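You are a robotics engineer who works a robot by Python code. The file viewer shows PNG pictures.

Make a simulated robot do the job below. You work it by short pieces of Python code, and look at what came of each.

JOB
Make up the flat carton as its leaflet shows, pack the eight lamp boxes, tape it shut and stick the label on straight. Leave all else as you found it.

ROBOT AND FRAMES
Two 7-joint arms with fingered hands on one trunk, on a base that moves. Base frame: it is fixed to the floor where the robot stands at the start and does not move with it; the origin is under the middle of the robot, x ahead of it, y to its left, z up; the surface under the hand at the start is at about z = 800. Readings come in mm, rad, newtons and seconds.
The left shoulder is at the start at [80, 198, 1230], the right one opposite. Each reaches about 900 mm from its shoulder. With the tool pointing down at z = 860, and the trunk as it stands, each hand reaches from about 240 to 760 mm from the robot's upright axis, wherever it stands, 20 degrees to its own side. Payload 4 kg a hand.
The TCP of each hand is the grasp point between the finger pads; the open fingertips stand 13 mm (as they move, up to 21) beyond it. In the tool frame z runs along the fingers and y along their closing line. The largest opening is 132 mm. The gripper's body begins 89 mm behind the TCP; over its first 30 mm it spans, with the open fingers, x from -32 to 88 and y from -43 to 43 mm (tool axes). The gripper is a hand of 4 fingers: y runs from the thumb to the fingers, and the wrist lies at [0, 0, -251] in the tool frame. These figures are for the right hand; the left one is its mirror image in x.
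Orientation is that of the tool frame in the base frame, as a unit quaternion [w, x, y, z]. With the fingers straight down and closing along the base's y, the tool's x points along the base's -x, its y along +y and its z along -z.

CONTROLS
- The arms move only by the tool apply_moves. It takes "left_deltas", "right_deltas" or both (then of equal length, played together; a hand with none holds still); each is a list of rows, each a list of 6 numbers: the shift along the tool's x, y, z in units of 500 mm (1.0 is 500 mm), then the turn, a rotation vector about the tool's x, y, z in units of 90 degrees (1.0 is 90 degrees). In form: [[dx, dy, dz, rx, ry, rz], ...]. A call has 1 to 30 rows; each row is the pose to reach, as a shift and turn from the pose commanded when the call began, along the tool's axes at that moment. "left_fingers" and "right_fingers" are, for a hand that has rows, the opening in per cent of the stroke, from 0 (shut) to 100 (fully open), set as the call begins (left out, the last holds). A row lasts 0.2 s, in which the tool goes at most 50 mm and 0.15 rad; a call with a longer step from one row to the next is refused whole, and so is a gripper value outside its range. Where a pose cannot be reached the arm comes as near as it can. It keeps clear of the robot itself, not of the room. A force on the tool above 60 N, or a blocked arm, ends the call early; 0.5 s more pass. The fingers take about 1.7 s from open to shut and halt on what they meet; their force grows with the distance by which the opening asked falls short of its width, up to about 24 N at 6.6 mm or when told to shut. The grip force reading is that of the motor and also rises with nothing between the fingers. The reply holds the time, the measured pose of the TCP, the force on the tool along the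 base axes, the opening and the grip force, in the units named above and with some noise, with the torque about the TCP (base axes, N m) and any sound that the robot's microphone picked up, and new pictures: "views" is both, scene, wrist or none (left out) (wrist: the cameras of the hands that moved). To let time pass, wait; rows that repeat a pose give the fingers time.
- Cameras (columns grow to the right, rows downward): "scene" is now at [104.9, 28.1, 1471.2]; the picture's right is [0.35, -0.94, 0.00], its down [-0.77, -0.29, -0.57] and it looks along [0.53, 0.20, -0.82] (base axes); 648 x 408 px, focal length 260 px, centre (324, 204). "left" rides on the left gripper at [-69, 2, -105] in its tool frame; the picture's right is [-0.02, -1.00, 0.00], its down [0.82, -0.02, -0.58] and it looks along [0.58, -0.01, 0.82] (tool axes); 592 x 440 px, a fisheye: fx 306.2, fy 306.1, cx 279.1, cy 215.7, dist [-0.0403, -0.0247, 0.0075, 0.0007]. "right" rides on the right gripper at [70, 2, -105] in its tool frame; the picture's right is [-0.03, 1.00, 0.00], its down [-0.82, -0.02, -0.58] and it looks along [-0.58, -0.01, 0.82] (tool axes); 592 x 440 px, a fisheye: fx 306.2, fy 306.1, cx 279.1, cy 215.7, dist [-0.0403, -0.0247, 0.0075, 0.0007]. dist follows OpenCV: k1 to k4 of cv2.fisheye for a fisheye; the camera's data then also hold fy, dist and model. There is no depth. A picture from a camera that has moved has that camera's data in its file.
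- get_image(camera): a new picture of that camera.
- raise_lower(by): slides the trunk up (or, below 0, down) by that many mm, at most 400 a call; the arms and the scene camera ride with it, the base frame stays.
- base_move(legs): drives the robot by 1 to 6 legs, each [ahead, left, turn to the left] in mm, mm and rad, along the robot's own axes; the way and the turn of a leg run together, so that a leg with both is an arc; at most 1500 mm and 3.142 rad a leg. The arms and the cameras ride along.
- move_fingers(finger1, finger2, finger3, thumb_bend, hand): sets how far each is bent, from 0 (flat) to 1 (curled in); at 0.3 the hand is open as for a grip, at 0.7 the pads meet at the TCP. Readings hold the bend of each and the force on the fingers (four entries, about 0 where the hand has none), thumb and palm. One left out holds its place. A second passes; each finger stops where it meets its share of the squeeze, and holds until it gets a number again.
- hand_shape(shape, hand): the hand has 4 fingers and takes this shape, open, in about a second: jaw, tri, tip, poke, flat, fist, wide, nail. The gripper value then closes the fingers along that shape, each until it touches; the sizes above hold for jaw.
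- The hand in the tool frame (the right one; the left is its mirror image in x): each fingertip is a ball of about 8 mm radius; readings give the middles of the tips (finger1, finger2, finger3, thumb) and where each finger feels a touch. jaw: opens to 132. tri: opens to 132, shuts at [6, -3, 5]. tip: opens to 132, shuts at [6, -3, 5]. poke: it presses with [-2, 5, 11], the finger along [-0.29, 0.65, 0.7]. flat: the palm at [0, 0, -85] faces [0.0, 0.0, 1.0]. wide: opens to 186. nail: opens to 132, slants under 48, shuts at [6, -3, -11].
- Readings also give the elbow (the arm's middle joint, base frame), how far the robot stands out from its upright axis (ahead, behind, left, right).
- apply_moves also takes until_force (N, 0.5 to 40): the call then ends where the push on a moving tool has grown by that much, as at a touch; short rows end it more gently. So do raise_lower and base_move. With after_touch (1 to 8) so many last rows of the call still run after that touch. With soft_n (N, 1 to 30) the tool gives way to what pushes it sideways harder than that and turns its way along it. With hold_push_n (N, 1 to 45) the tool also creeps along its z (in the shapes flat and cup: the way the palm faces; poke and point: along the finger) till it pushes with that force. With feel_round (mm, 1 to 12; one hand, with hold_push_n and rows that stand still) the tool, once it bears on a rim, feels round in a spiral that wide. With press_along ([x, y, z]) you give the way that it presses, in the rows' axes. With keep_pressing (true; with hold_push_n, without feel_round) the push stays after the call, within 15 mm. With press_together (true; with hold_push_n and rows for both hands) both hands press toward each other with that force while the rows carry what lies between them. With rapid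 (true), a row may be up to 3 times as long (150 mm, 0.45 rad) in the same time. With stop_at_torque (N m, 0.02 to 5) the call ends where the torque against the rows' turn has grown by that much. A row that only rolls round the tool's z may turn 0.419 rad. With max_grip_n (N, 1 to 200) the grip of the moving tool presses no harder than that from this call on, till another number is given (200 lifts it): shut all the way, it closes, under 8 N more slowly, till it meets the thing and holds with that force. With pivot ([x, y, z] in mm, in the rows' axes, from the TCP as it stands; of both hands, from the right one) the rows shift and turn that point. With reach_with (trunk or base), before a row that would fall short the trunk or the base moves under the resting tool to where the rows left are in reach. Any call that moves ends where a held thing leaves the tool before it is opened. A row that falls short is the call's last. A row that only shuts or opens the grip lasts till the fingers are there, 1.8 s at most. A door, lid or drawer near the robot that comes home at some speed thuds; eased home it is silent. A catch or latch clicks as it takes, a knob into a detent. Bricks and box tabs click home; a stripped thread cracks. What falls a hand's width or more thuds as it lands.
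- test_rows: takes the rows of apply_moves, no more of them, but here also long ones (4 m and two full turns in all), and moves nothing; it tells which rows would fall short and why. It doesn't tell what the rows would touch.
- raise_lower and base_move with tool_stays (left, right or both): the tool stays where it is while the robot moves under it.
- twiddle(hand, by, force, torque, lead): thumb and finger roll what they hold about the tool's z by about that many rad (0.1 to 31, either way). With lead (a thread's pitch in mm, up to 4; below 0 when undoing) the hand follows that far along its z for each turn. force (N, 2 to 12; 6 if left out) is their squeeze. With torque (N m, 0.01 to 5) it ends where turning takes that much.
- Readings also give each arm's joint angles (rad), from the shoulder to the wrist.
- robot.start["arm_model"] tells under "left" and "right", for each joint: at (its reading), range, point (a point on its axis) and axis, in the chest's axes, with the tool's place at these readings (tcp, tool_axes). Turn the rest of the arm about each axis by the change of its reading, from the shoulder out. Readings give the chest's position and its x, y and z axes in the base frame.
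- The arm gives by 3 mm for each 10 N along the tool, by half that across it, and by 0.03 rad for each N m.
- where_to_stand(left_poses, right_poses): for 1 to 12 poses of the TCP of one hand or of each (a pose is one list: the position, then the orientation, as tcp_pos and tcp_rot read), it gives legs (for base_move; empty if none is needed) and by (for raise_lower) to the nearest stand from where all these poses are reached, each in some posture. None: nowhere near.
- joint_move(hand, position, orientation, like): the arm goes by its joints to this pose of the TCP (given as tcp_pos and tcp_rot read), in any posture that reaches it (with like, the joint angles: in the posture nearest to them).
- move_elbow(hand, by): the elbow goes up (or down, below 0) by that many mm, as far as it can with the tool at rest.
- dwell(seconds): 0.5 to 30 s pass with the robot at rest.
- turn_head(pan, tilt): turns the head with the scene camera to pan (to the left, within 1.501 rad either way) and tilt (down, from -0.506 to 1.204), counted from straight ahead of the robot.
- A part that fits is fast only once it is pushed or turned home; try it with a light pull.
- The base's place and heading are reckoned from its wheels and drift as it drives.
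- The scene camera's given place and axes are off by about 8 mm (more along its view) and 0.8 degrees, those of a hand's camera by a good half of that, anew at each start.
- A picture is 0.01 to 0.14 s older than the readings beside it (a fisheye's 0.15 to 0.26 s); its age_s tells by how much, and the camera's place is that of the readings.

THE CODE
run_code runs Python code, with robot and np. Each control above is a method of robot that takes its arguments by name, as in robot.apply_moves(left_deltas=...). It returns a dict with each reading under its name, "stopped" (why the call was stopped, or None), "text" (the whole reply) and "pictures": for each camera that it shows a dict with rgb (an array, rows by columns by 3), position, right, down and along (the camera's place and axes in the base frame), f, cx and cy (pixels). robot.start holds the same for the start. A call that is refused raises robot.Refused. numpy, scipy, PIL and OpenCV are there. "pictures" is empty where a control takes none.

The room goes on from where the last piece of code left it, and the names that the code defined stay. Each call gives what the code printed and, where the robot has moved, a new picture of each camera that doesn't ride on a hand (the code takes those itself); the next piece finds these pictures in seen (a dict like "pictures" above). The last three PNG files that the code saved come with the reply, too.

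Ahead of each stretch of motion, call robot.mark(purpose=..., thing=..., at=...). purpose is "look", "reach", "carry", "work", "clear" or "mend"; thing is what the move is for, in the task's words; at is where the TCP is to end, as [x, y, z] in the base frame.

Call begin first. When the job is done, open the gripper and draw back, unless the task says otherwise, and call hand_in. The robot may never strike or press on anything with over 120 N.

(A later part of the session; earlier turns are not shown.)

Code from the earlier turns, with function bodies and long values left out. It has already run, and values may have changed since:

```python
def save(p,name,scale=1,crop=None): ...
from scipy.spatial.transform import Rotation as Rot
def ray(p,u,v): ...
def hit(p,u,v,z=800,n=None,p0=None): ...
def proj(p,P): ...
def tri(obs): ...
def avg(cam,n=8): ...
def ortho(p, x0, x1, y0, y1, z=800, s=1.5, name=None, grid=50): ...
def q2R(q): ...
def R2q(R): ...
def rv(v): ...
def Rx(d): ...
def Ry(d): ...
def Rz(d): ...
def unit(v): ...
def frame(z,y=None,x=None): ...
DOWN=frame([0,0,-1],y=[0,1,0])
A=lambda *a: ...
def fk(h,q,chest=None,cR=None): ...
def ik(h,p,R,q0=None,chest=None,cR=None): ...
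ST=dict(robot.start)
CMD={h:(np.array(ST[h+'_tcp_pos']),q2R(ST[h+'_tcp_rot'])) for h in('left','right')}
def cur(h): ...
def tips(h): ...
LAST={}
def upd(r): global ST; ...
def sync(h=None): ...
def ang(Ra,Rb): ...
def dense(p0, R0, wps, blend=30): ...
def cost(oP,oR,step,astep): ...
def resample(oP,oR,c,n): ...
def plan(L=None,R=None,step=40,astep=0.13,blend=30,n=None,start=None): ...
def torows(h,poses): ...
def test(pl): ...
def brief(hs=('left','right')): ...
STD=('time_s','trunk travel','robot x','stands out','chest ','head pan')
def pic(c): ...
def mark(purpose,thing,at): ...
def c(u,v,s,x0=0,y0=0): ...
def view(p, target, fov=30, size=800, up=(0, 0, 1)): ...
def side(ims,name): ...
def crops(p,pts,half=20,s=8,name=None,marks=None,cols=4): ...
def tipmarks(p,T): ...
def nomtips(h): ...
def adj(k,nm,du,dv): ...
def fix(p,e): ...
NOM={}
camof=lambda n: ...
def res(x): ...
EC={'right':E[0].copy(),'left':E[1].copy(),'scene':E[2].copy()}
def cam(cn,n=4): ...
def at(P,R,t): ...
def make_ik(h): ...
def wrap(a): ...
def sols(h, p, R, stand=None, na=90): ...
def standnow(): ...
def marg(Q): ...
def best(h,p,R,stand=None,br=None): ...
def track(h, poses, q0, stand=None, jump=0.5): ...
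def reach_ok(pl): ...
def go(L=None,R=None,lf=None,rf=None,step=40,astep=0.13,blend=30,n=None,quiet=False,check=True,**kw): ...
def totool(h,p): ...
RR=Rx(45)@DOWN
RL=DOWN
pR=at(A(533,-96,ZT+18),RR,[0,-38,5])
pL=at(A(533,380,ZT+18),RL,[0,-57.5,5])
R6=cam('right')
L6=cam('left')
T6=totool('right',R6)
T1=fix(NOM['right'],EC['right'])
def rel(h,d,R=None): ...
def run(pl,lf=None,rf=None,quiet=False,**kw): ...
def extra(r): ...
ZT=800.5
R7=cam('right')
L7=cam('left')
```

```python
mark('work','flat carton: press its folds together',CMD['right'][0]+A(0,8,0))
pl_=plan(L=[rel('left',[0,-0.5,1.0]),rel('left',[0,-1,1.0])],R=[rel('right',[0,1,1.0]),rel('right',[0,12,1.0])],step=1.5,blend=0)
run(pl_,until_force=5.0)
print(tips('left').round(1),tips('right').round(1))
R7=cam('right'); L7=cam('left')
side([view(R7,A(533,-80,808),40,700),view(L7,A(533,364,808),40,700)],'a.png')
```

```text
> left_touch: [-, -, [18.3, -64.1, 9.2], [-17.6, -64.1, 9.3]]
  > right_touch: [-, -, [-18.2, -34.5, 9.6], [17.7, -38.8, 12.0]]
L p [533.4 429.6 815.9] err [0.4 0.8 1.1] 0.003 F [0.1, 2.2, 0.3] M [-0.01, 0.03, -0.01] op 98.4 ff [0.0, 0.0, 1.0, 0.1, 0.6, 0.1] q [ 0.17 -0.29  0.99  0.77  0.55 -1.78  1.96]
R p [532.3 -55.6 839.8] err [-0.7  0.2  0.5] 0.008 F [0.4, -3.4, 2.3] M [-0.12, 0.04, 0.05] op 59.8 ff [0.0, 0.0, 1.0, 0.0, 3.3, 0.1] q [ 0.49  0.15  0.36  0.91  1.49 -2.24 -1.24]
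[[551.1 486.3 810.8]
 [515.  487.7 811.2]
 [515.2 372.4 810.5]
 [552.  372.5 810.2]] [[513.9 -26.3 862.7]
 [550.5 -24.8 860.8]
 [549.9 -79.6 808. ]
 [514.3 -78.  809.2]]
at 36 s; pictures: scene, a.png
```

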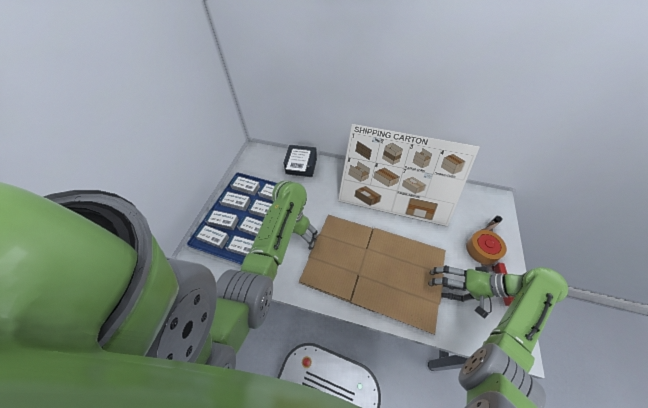

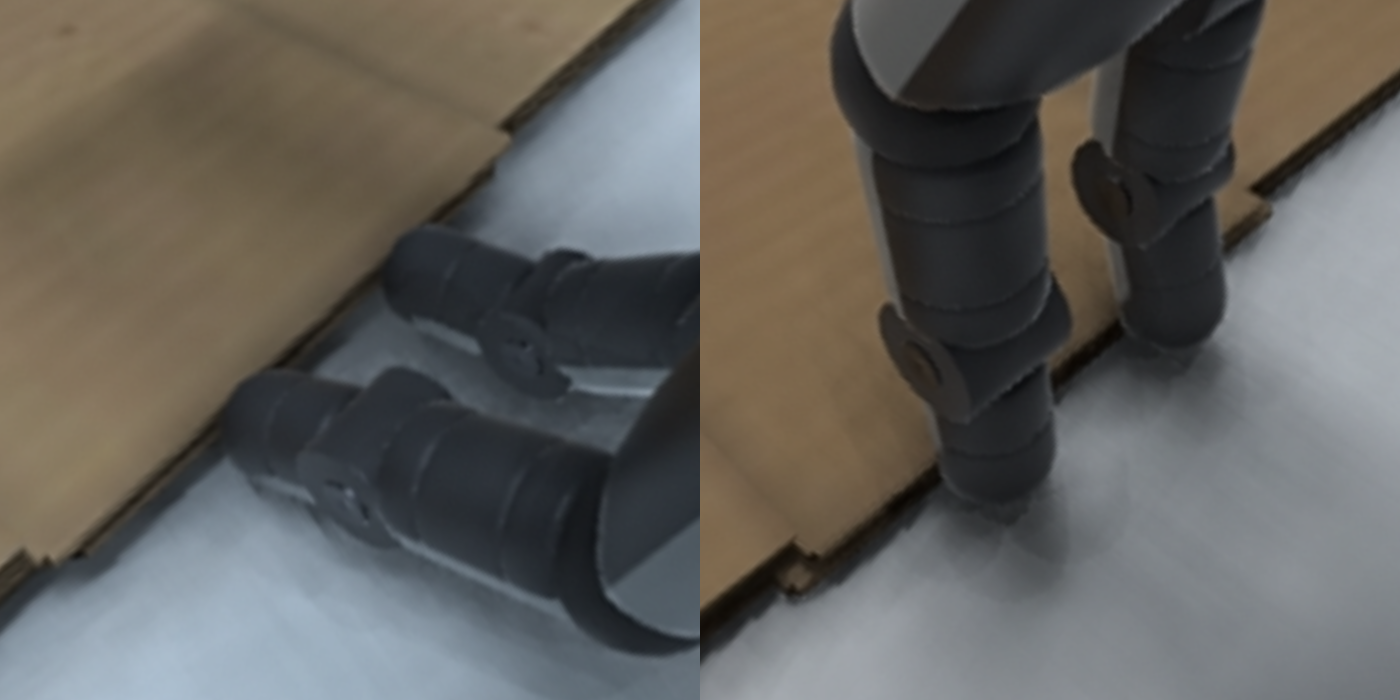

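```python
def still(hs=('left','right'),t=0.5):
    r=upd(robot.dwell(seconds=t)); extra(r); brief(hs); return r
pl_=plan(L=[rel('left',[0,0,-0.5])],R=[rel('right',[0,4,1.0]),rel('right',[0,5.5,8.0]),rel('right',[0,7.5,20.0])],step=3,blend=1)
mark('work','flat carton: press it open',pl_['right'][-1][0])
run(pl_)
print(tips('left').round(1),tips('right').round(1))
R7=cam('right'); L7=cam('left'); S7=cam('scene')
side([R7,L7],'a.png'); save(S7,'s.png',4,(230,170,550,380))
```

```text
> left_touch: [-, -, [18.0, -62.8, 10.0], [-18.2, -63.2, 9.3]]
  > right_touch: [-, -, [-17.8, -35.3, 9.3], [17.8, -34.9, 8.8]]
L p [535.3 432.4 817.2] err [2.3 3.6 2.9] 0.004 F [0.8, 8.9, 3.5] M [-0.18, -0.01, 0.03] op 98.3 ff [0.0, 0.0, 5.0, 0.1, 5.0, 0.1] q [ 0.17 -0.28  0.99  0.77  0.56 -1.78  1.95]
R p [532.7 -50.3 859.3] err [-0.3 -2.  -0. ] 0.012 F [-0.2, -7.0, -1.0] M [-0.23, -0.01, 0.0] op 58.3 ff [0.1, 0.1, 3.4, 0.0, 3.4, 0.0] q [ 0.48  0.09  0.44  0.95  1.54 -2.31 -1.15]
[[553.  489.1 811.8]
 [516.9 490.5 812. ]
 [517.  377.1 811.6]
 [552.7 376.  811.7]] [[515.3 -24.  877.9]
 [550.1 -24.2 877.2]
 [550.3 -74.4 827.6]
 [514.1 -75.4 828.7]]
at 38 s; pictures: scene, a.png, s.png
```

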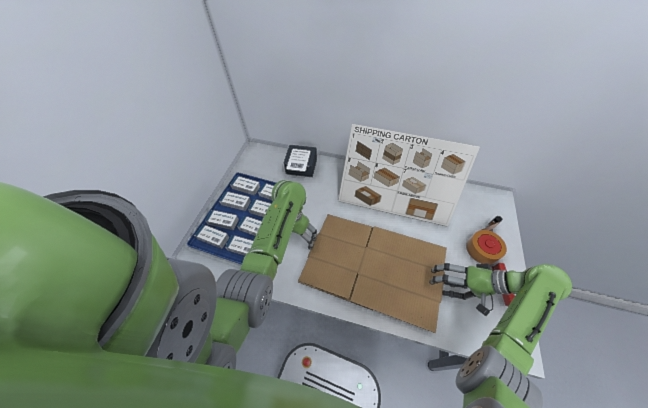

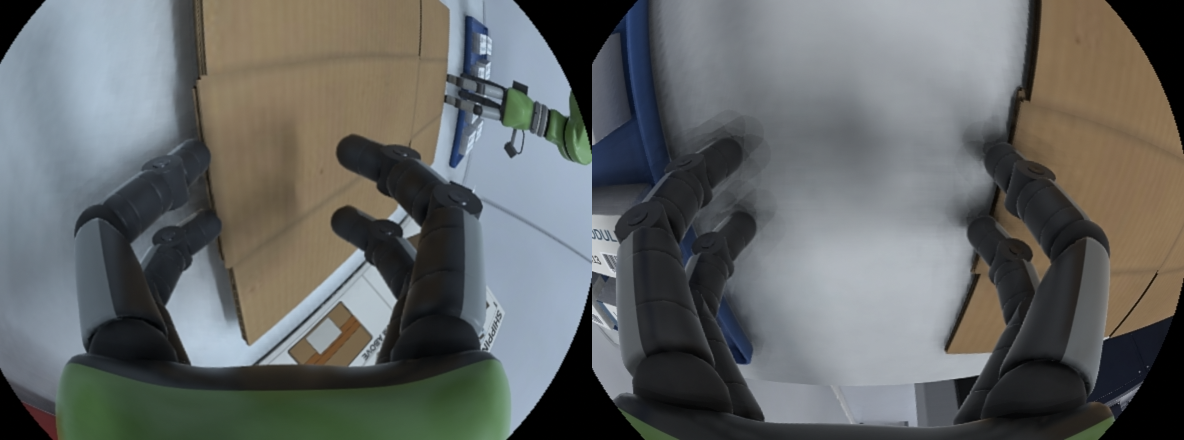

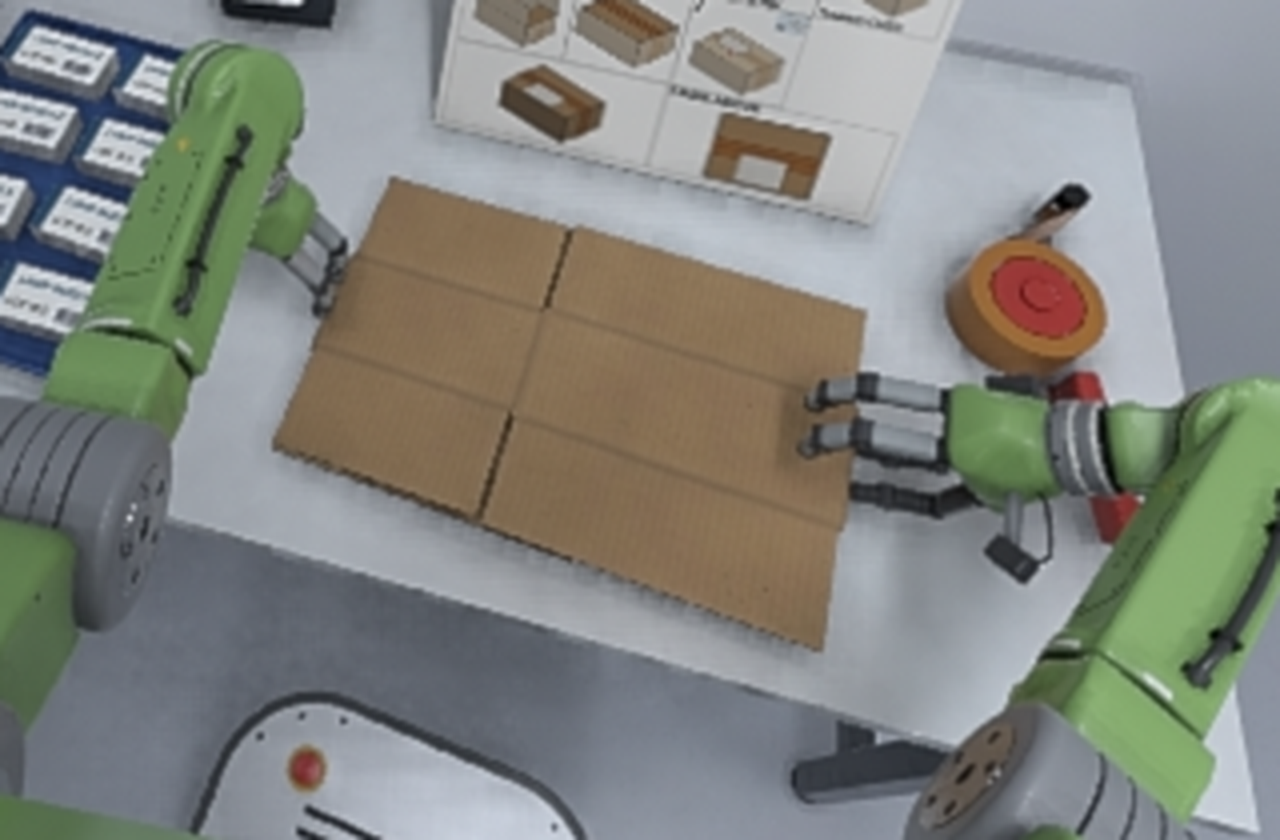

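```python
mark('work','flat carton: press it open',CMD['right'][0]+A(0,8,0))
for i in range(3):
    r=run(plan(L=[rel('left',[0,-1.5,-1.5])],R=[rel('right',[0,2,0])],n=2))
    if abs(ST['right_contact_force'][1])<5: break
print(tips('left').round(1),tips('right').round(1))
R7=cam('right'); L7=cam('left'); S7=cam('scene')
side([R7,L7],'a.png'); save(S7,'s.png',4,(230,170,550,380))
```

```text
> left_touch: [-, -, [18.6, -61.9, 8.2], [-17.5, -62.2, 9.9]]
  > right_touch: [-, -, [-17.9, -35.4, 7.6], [18.4, -35.3, 9.7]]
L p [535.1 431.5 815.5] err [2.1 4.2 2.7] 0.003 F [-2.2, 10.9, 6.7] M [-0.34, -0.01, -0.05] op 97.9 ff [0.0, 0.0, 4.6, 0.0, 8.5, 0.0] q [ 0.17 -0.28  0.99  0.77  0.55 -1.78  1.95]
R p [532.5 -50.8 859.5] err [-0.5 -4.5  0.2] 0.017 F [-0.8, -12.4, -0.2] M [-0.36, 0.0, -0.03] op 55.5 ff [0.0, 0.0, 6.7, 0.0, 6.1, 0.1] q [ 0.48  0.09  0.44  0.96  1.53 -2.3  -1.15]
  > left_touch: [-, -, [17.7, -61.7, 10.0], [-16.8, -62.0, 10.2]]
  > right_touch: [-, -, [-17.6, -36.4, 7.7], [17.6, -36.6, 9.5]]
L p [535.1 431.3 815.9] err [2.1 5.5 4.6] 0.009 F [-0.4, 15.8, 9.5] M [-0.43, -0.08, -0.04] op 99.3 ff [0.0, 0.0, 6.0, 0.1, 11.1, 0.0] q [ 0.17 -0.29  0.99  0.77  0.56 -1.77  1.95]
R p [529.7 -49.  858.5] err [-3.3 -4.7 -0.8] 0.023 F [-0.4, -14.7, 0.0] M [-0.53, 0.01, -0.01] op 57.6 ff [0.1, 0.0, 7.9, 0.0, 8.0, 0.0] q [ 0.47  0.08  0.44  0.96  1.53 -2.3  -1.14]
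  > left_touch: [-, -, [17.9, -61.4, 10.5], [-16.9, -61.4, 9.8]]
  > right_touch: [-, -, [-17.8, -38.2, 8.6], [18.0, -37.2, 9.2]]
L p [535.2 432.  816.3] err [2.2 7.7 6.5] 0.012 F [-2.1, 19.2, 12.0] M [-0.61, 0.05, -0.14] op 97.6 ff [0.1, 0.1, 11.1, 0.0, 11.8, 0.0] q [ 0.17 -0.28  0.98  0.76  0.56 -1.77  1.94]
R p [531.1 -48.2 860.7] err [-1.9 -5.9  1.4] 0.023 F [-0.7, -17.3, 0.8] M [-0.56, -0.02, 0.02] op 58.8 ff [0.1, 0.0, 8.8, 0.0, 8.5, 0.1] q [ 0.47  0.08  0.44  0.97  1.53 -2.3  -1.14]
[[553.3 488.5 810.8]
 [517.2 490.2 810.8]
 [517.3 377.1 812.3]
 [552.7 376.3 811.6]] [[512.7 -23.5 877. ]
 [548.1 -24.9 878.4]
 [549.3 -75.4 827.9]
 [513.5 -74.5 829.1]]
at 41 s; pictures: scene, a.png, s.png
```

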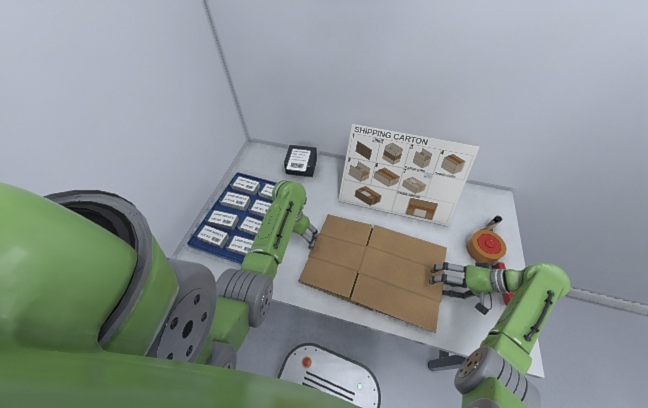

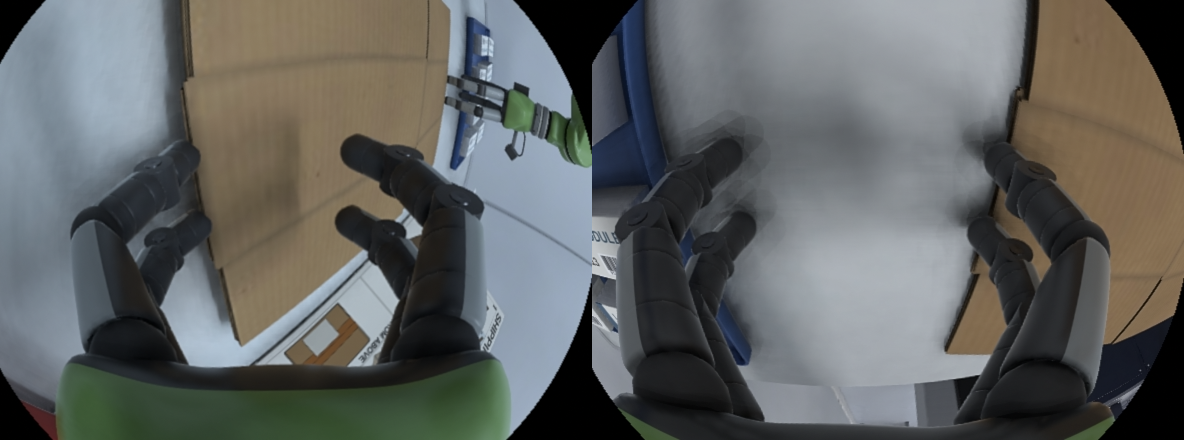

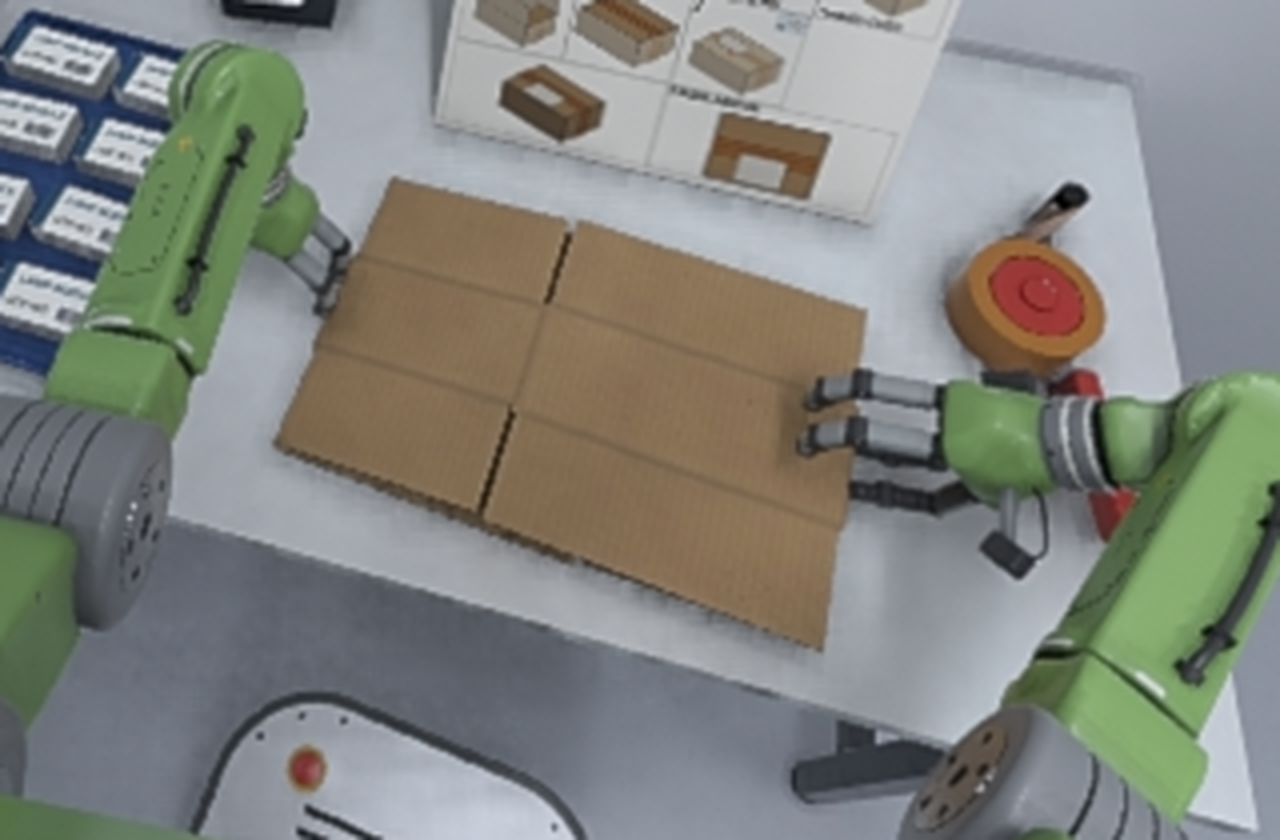

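```python
p0=CMD['right'][0].copy(); th0=8.5
W=[]
for t in np.linspace(0,1,7)[1:]:
    th=np.radians(th0+(26-th0)*t)
    W.append((p0+A(0,178*(np.cos(np.radians(th0))-np.cos(th))-4*t,178*(np.sin(th)-np.sin(np.radians(th0)))),RR))
mark('work','flat carton: press it open',W[-1][0])
go(L=[rel('left',[0,2,2.5])],R=W,step=8,blend=0)
print(tips('left').round(1),tips('right').round(1))
R7=cam('right'); L7=cam('left'); S7=cam('scene')
side([R7,L7],'a.png'); save(S7,'s.png',4,(230,170,550,380))
```

```text
> left_touch: [-, -, [18.3, -63.9, 9.4], [-16.5, -64.3, 9.8]]
  > right_touch: [-, -, [-17.5, -35.0, 8.7], [17.7, -34.3, 8.7]]
L p [536.6 433.3 815.4] err [3.6 7.  3.1] 0.004 F [0.0, 20.7, 7.8] M [-0.31, 0.02, 0.04] op 99.6 ff [0.0, 0.0, 10.4, 0.0, 11.3, 0.0] q [ 0.17 -0.28  0.99  0.76  0.55 -1.78  1.95]
R p [531.  -34.7 913.5] err [-2.  -4.4  2.5] 0.029 F [-0.9, -16.8, 6.2] M [-0.57, -0.01, -0.01] op 52.7 ff [0.1, 0.0, 8.0, 0.0, 9.2, 0.0] q [ 0.44 -0.05  0.65  1.03  1.68 -2.47 -0.9 ]
[[554.3 490.  810. ]
 [518.2 491.4 810.3]
 [519.1 375.1 810.7]
 [554.8 375.8 810.1]] [[512.7  -9.8 929.6]
 [549.  -10.9 928.5]
 [549.  -58.  886.1]
 [512.9 -57.4 885.1]]
at 43 s; pictures: scene, a.png, s.png
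```

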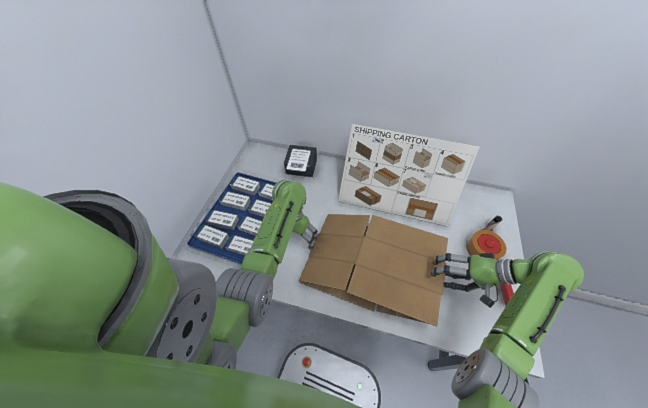

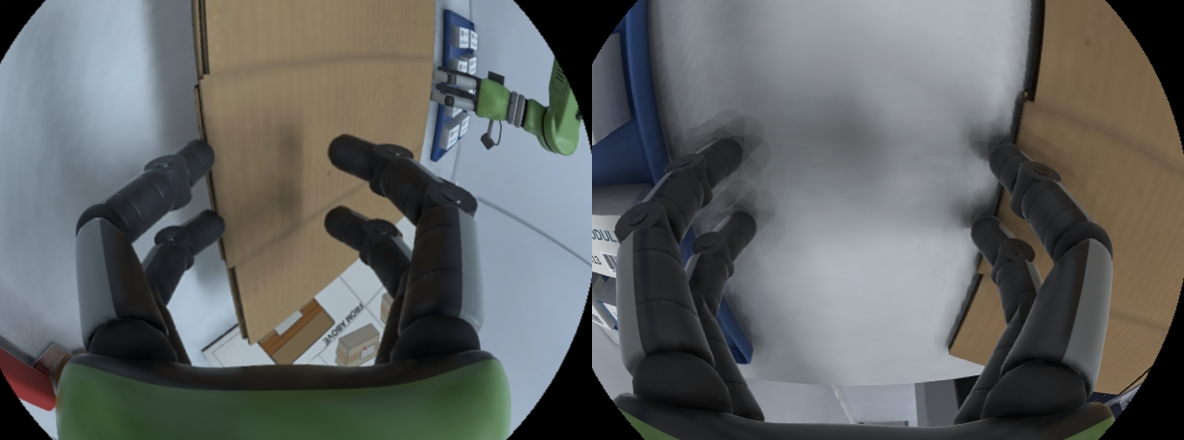

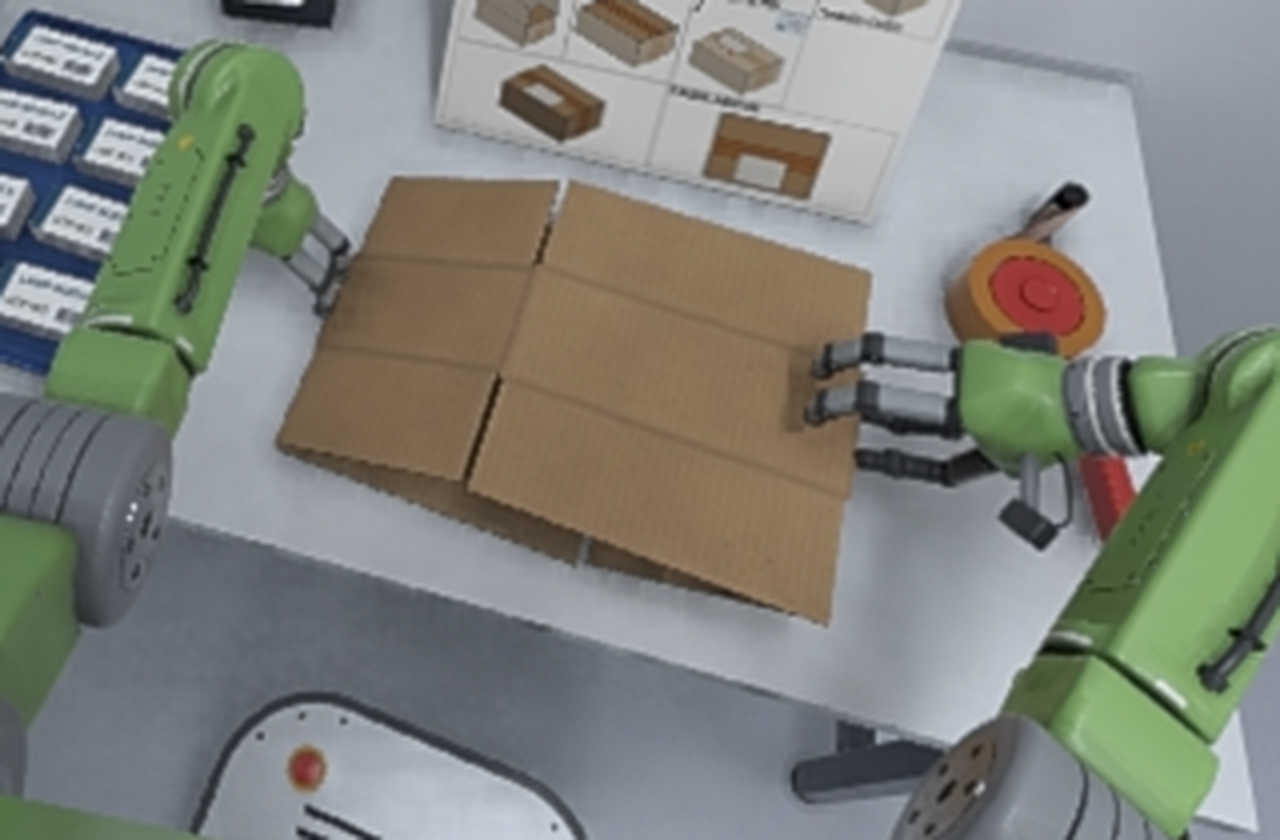

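```python
D0=A(533,104,803); TB=A(0,-38,5)
def arcpose(th,rad,R=None):
    R=RR if R is None else R
    return (at(D0+rad*A(0,-np.cos(np.radians(th)),np.sin(np.radians(th))),R,TB),R)
def rt(th):
    F=-np.array(ST['right_contact_force']); t=np.radians(th)
    return F@A(0,np.cos(t),-np.sin(t)),F@A(0,np.sin(t),np.cos(t))
b=CMD['right'][0]+RR@TB-D0; th=np.degrees(np.arctan2(b[2],-b[1])); rad=np.linalg.norm(b); print(th,rad)
mark('work','flat carton: press it open',arcpose(80,182)[0])
for th2,dr in[(44,4),(62,0),(78,0)]:
    fr,ft=rt(th); rad2=rad+(dr if dr else np.clip((fr-10)*0.45,-3,3))
    W=[arcpose(th+(th2-th)*t,rad+(rad2-rad)*t) for t in np.linspace(0,1,7)[1:]]
    go(R=W,step=11,blend=0,quiet=True); th,rad=th2,rad2
    print(th,rad,np.round(rt(th),1),ST['right_touch'] if 'right_touch' in ST else None,ST['left_contact_force'],ST['right_opening'])
    if rt(th)[0]<3: break
extra(LAST['r']); brief()
print(tips('left').round(1),tips('right').round(1))
R7=cam('right'); L7=cam('left'); S7=cam('scene')
side([R7,L7],'a.png'); save(S7,'s.png',4,(230,170,550,380))
```

```text
26.22466911123151 175.69141840303746
44 179.69141840303746 [12.2  2.2] [None, None, [-18.7, -36.5, 10.2], [18.1, -36.8, 10.3]] [-0.5, 16.4, 5.5] 59.6
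62 180.6824726178823 [1.3 1.8] [None, None, [-17.4, -27.4, 7.9], [19.0, -28.2, 7.7]] [0.0, 1.2, 3.6] 51.9
  > left_touch: [[-18.8, 58.8, 14.1], [17.3, 59.6, 13.9], [16.9, -70.0, 6.6], -]
  > right_touch: [-, -, [-17.4, -27.4, 7.9], [19.0, -28.2, 7.7]]
L p [535.  428.1 813.9] err [2.  1.8 1.6] 0.004 F [0.0, 1.2, 3.6] M [0.14, 0.03, 0.0] op 102.8 ff [1.6, 1.7, 1.0, 0.0, 0.0, 0.0] q [ 0.16 -0.28  0.98  0.76  0.55 -1.77  1.96]
R p [529.9  42.6 992.7] err [-3.1  0.1 -0.2] 0.008 F [0.2, -2.2, 0.3] M [-0.01, 0.03, 0.0] op 51.9 ff [0.1, 0.1, 0.9, 0.0, 0.3, 0.1] q [ 0.27 -0.26  0.95  1.14  1.82 -2.52 -0.57]
[[553.1 483.7 809. ]
 [516.9 483.7 808.9]
 [517.1 364.8 809.2]
 [553.5 367.  808.3]] [[ 511.5   68.2 1011.8]
 [ 548.5   69.  1011.5]
 [ 547.9   21.5  965.1]
 [ 511.6   21.3  964.3]]
at 47 s; pictures: scene, a.png, s.png
```

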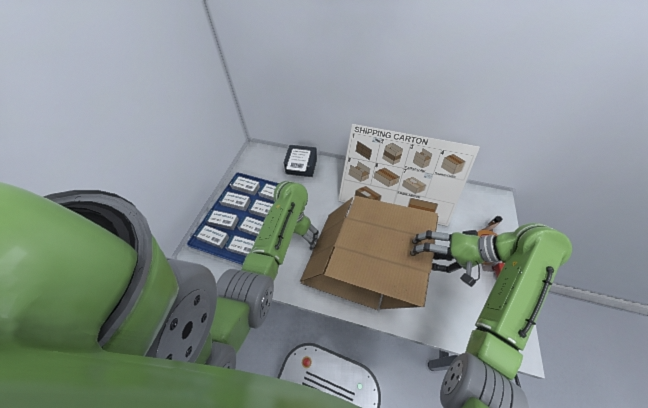

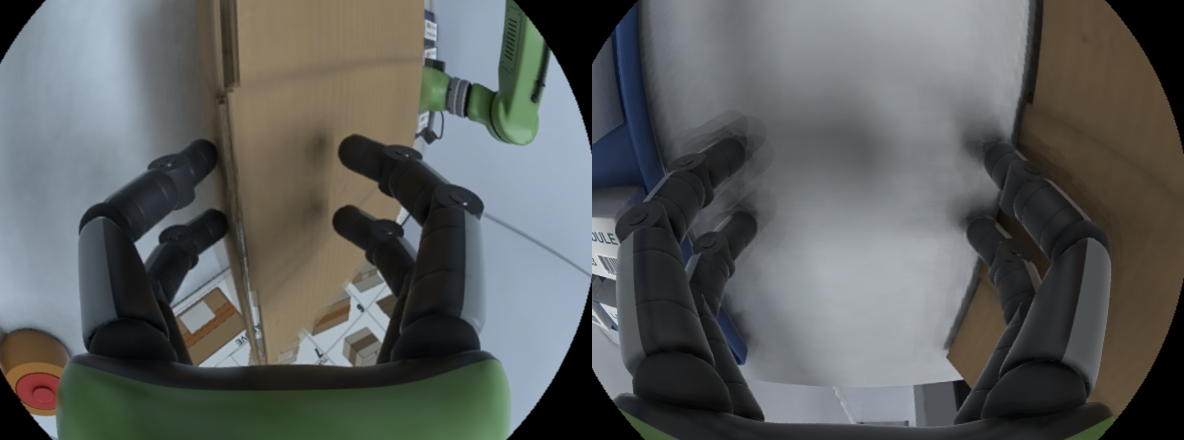

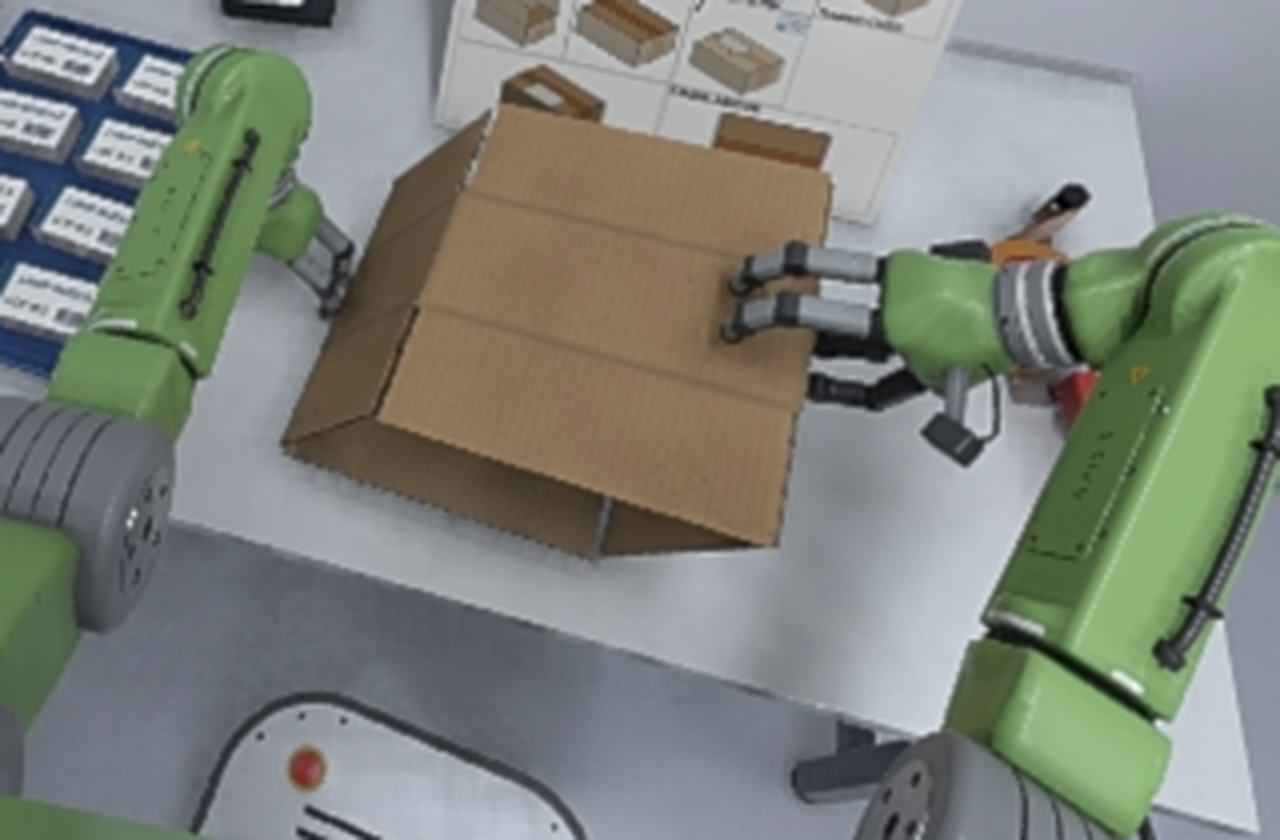

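```python
for nm,(u,v) in dict(C=(778,546),B=(378,416),D=(597,560),A=(283,445)).items(): print(nm,hit(S7,*c(u,v,4,230,170),n=A(1,0,0),p0=A(391,0,0)).round(1))
Dy,Dz,WW=104.,803.,178.
def fork(th,pre=2.0,half=34):
    t=np.radians(th); ztop=Dz+WW*np.sin(t)+3
    zu=ztop+8-pre; zl=zu-2*half*np.sqrt(.5)
    n=A(-np.sin(t),-np.cos(t))
    yl=Dy+(11-(zl-Dz)*n[1])/n[0]
    return (at(A(533,yl,zl),RR,A(0,-half,5)),RR)
print(CMD['right'][0],fork(64)[0],fork(80)[0])
```

```text
C [ 391.    21.8 1003.3]
B [391.  274.7 974.6]
D [391.  102.2 840.9]
A [391.  354.9 829.6]
[533.          42.50924099 992.93874586] [533.          53.2995913  951.47924359] [533.          89.31846173 966.78968338]
at 47 s; pictures: none, as the robot has not moved
```

```python
f66=fork(67); 
W=[(CMD['right'][0]+A(0,3,-10),RR),f66]+[fork(t) for t in(71,75,79,82)]
mark('work','flat carton: press it open',W[-1][0])
go(R=W,step=10,blend=3)
print(tips('left').round(1),tips('right').round(1))
R7=cam('right'); L7=cam('left'); S7=cam('scene')
side([R7,L7],'a.png'); save(S7,'s.png',4,(230,170,550,380))
```

```text
> left_touch: [-, -, [17.8, -69.1, -12.8], -]
  > right_touch: [[19.2, 34.1, 11.0], [-17.6, 33.4, 12.6], [-18.1, -34.1, 9.0], [17.7, -35.0, 7.2]]
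R p [530.1  93.5 968. ] err [-2.9 -0.6  0.2] 0.007 F [0.4, -5.9, 4.9] M [-0.03, 0.0, 0.03] op 60.1 ff [5.2, 5.8, 6.0, 0.1, 7.8, 0.1] q [ 0.14 -0.26  0.84  1.21  1.65 -2.31 -0.67]
[[553.  484.3 808.8]
 [516.5 482.8 809.1]
 [515.1 372.3 809.5]
 [553.2 369.8 810.3]] [[511.8 123.1 989.4]
 [547.6 122.  990. ]
 [548.8  69.8 936.9]
 [512.3  69.8 936.4]]
at 50 s; pictures: scene, a.png, s.png
```

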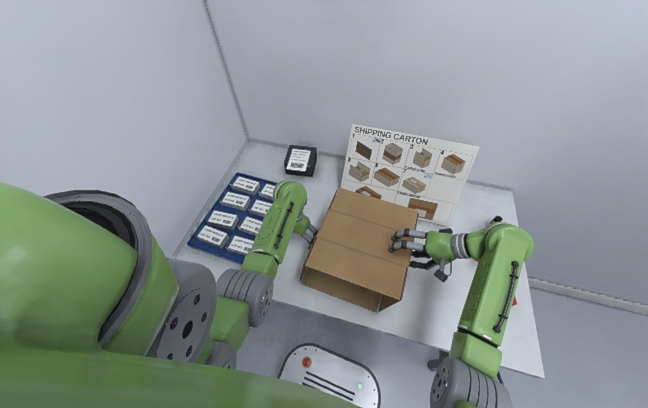

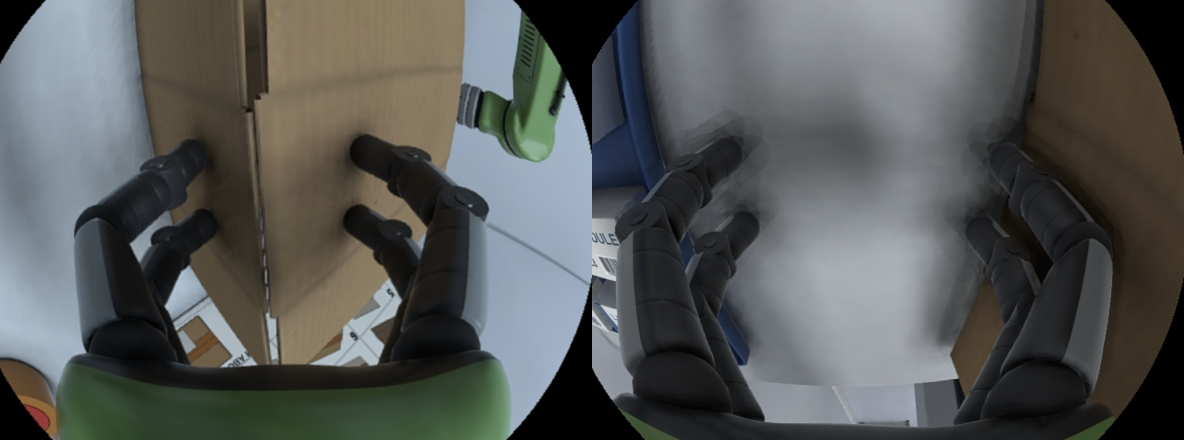

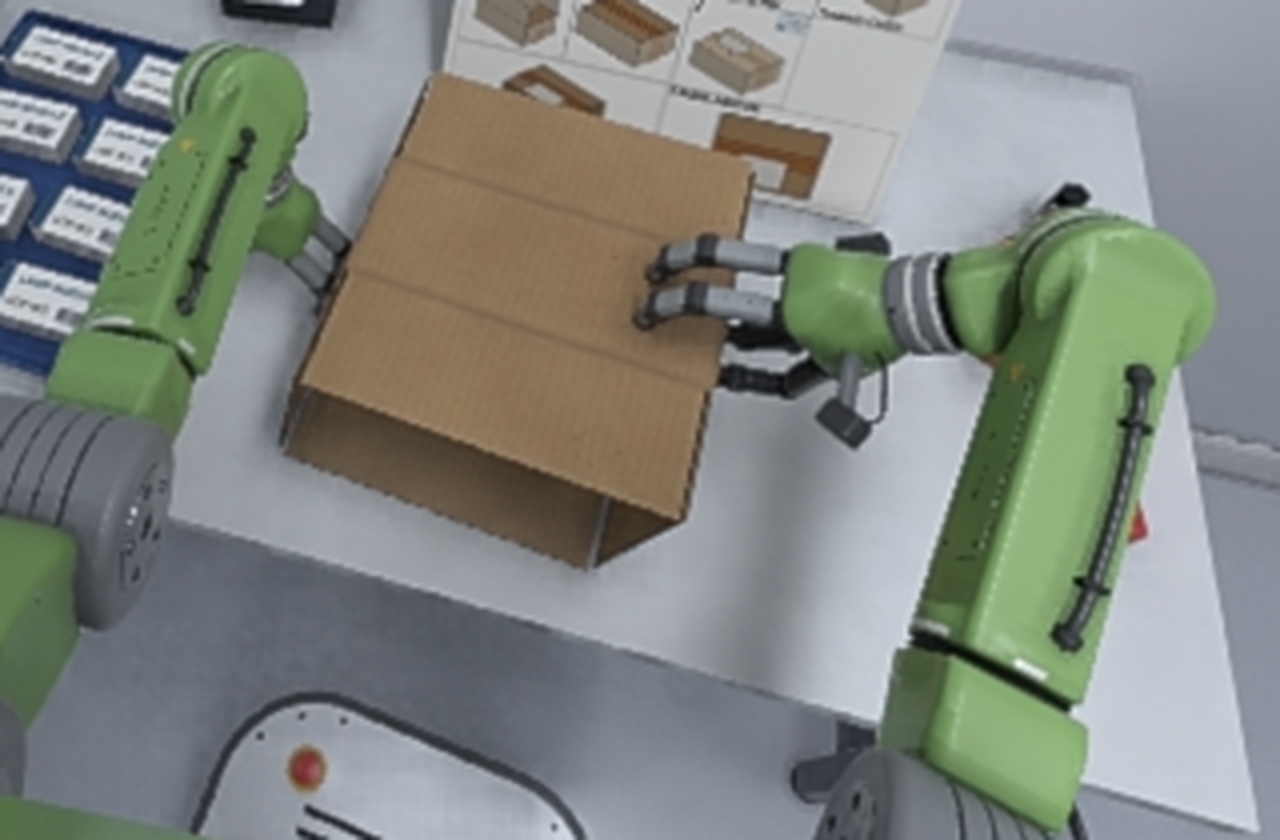

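```python
def fork2(th,pre=1.5,s=42):
    t=np.radians(th); u=A(0,-np.cos(t),np.sin(t)); n=A(0,-np.sin(t),-np.cos(t)); C=A(533,Dy,Dz)+WW*u
    U=C+A(0,s,11-pre); Lo=C-s*u+11*n
    y=unit(U-Lo); R=frame(np.cross([-1,0,0],y),y=y)
    return (at((U+Lo)/2,R,A(0,0,5)),R),np.linalg.norm(U-Lo)
print(CMD['right'][0],fork2(82)); print(fork2(110))
def lean(a,dy=0,dz=0):
    R=Rx(-a)@DOWN; return (at(A(533,484+dy,810+dz),R,A(0,57.5,5)),R)
WL=[lean(26*t,10*t*t,3*t) for t in np.linspace(0,1,8)[1:]]
WR=[fork2(t)[0] for t in np.linspace(84,110,8)[1:]]
pl_={'left':[],'right':[]}
pl_=plan(L=WL,R=WR,step=8,astep=0.05,blend=0)
print(len(pl_['left']),test(pl_))
```

```text
[533.          94.11797553 967.76161958] ((array([533.        ,  93.9758996 , 965.78921972]), array([[-1.        ,  0.        ,  0.        ],
       [ 0.        ,  0.666517  ,  0.74548983],
       [ 0.        ,  0.74548983, -0.666517  ]])), np.float64(70.58736496205628))
((array([533.        , 170.72376152, 961.3018692 ]), array([[-1.        ,  0.        ,  0.        ],
       [ 0.        ,  0.82780339,  0.56101831],
       [ 0.        ,  0.56101831, -0.82780339]])), np.float64(80.57645778198018))
10 every row is in reach
at 50 s; pictures: scene
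```

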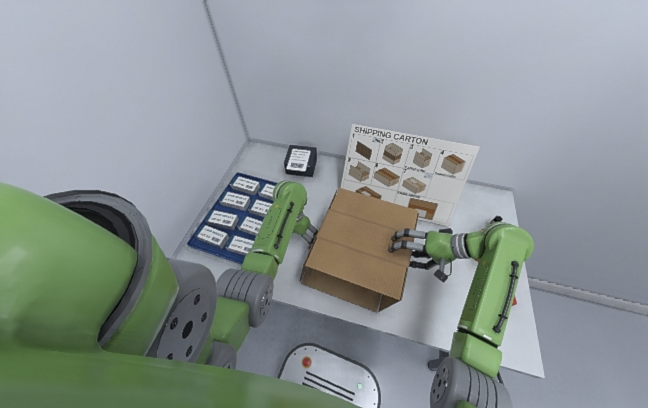

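```python
mark('work','flat carton: press it past square to set the creases',WR[-1][0])
run({h:v[:5] for h,v in pl_.items()},rf=48)
if abs(ST['right_contact_force'][1])<9:
    run({h:v[5:] for h,v in pl_.items()},rf=51)
print(tips('left').round(1),tips('right').round(1))
R7=cam('right'); L7=cam('left'); S7=cam('scene')
side([R7,L7],'a.png'); save(S7,'s.png',4,(230,170,550,380))
```

```text
> left_touch: [-, -, [17.6, -71.7, -16.4], -]
  > right_touch: [[18.6, 36.7, 11.0], [-18.2, 37.4, 10.9], [-16.8, -37.5, 11.7], [18.0, -36.2, 10.4]]
L p [532.1 435.5 829.1] err [-0.9  3.8 -0.2] 0.011 F [0.6, 3.8, -2.3] M [0.02, -0.04, -0.12] op 98.8 ff [0.0, 0.0, 4.9, 0.1, 0.1, 0.0] q [ 0.31 -0.26  1.02  0.71  0.81 -1.87  1.83]
R p [531.3 134.3 969.5] err [-1.7  1.5  1.3] 0.005 F [0.6, -3.4, 2.6] M [-0.05, 0.0, -0.03] op 64.0 ff [3.3, 3.2, 3.6, 0.1, 3.8, 0.0] q [ 0.01 -0.26  0.84  1.26  1.52 -2.22 -0.62]
  > left_touch: [-, -, [17.6, -72.7, -16.4], [-19.4, -71.5, -50.6]]
  > right_touch: [[19.7, 35.1, 13.9], [-17.1, 35.1, 14.7], [-14.9, -36.9, 13.7], [17.5, -32.5, 10.4]]
L p [535.1 445.7 843. ] err [2.1 1.2 0.3] 0.004 F [0.1, 2.1, -1.5] M [-0.03, -0.06, -0.06] op 99.8 ff [0.1, 0.1, 2.4, 0.1, 0.3, 0.0] q [ 0.46 -0.12  1.    0.56  1.06 -2.    1.75]
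R p [531.8 173.1 962.3] err [-1.2  2.4  1. ] 0.003 F [0.6, -1.3, 3.2] M [0.05, -0.03, -0.01] op 57.3 ff [1.4, 1.4, 2.0, 0.0, 0.3, 0.0] q [-0.16 -0.24  0.83  1.28  1.35 -2.16 -0.52]
[[553.5 494.8 813.2]
 [517.5 495.2 813.1]
 [517.1 391.1 864.6]
 [554.2 392.1 863.8]] [[514.4 204.3 977.3]
 [549.2 204.8 977.4]
 [550.  145.6 937.7]
 [513.9 145.  938.2]]
at 53 s; pictures: scene, a.png, s.png
```

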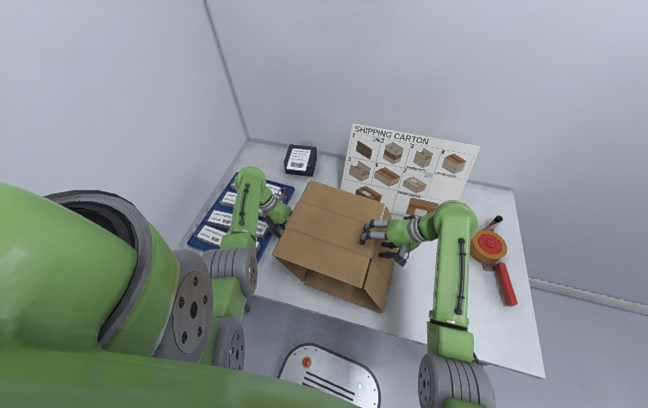

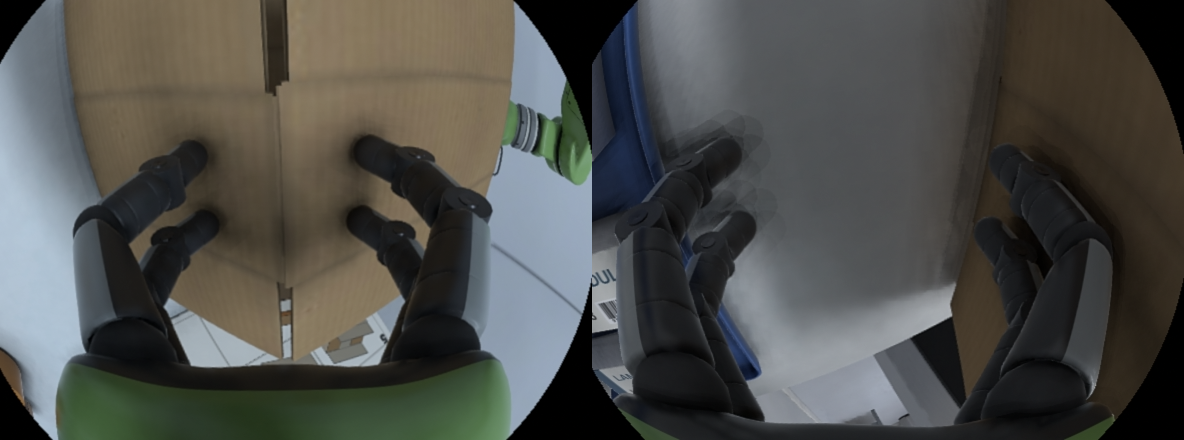

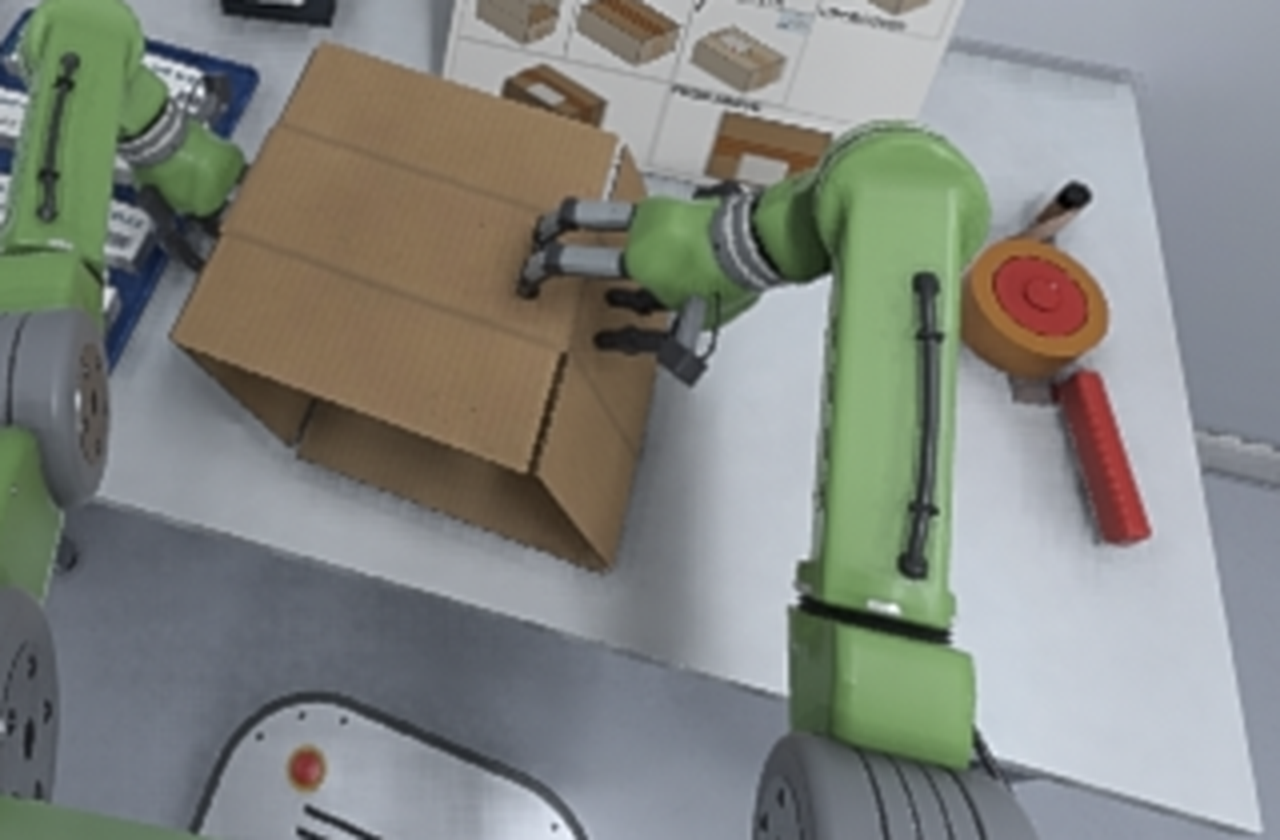

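```python
Dy=94.
W=[(fork2(t,pre=-d)[0][0],CMD['right'][1]) for t,d in[(108,4),(100,7),(92,9),(86,10)]]
mark('clear','carton',W[-1][0])
go(R=W,step=12,blend=0,rf=60)
print(tips('right').round(1))
R7=cam('right'); L7=cam('left'); S7=cam('scene')
side([R7,L7],'a.png'); save(S7,'s.png',4,(230,170,550,380))
```

```text
> right_touch: [-, -, -, [18.1, -41.0, 8.9]]
R p [532.   95.7 972.7] err [-1.   1.1 -0.1] 0.005 F [-0.2, -0.8, -0.6] M [-0.04, -0.02, 0.0] op 79.2 ff [0.0, 0.0, 0.0, 0.0, 0.5, 0.1] q [ 0.04 -0.29  0.92  1.25  1.5  -2.36 -0.55]
[[513.9 137.8 994.2]
 [549.4 136.9 994.7]
 [550.3  58.9 941.6]
 [514.   59.5 941.5]]
at 55 s; pictures: scene, a.png, s.png
```

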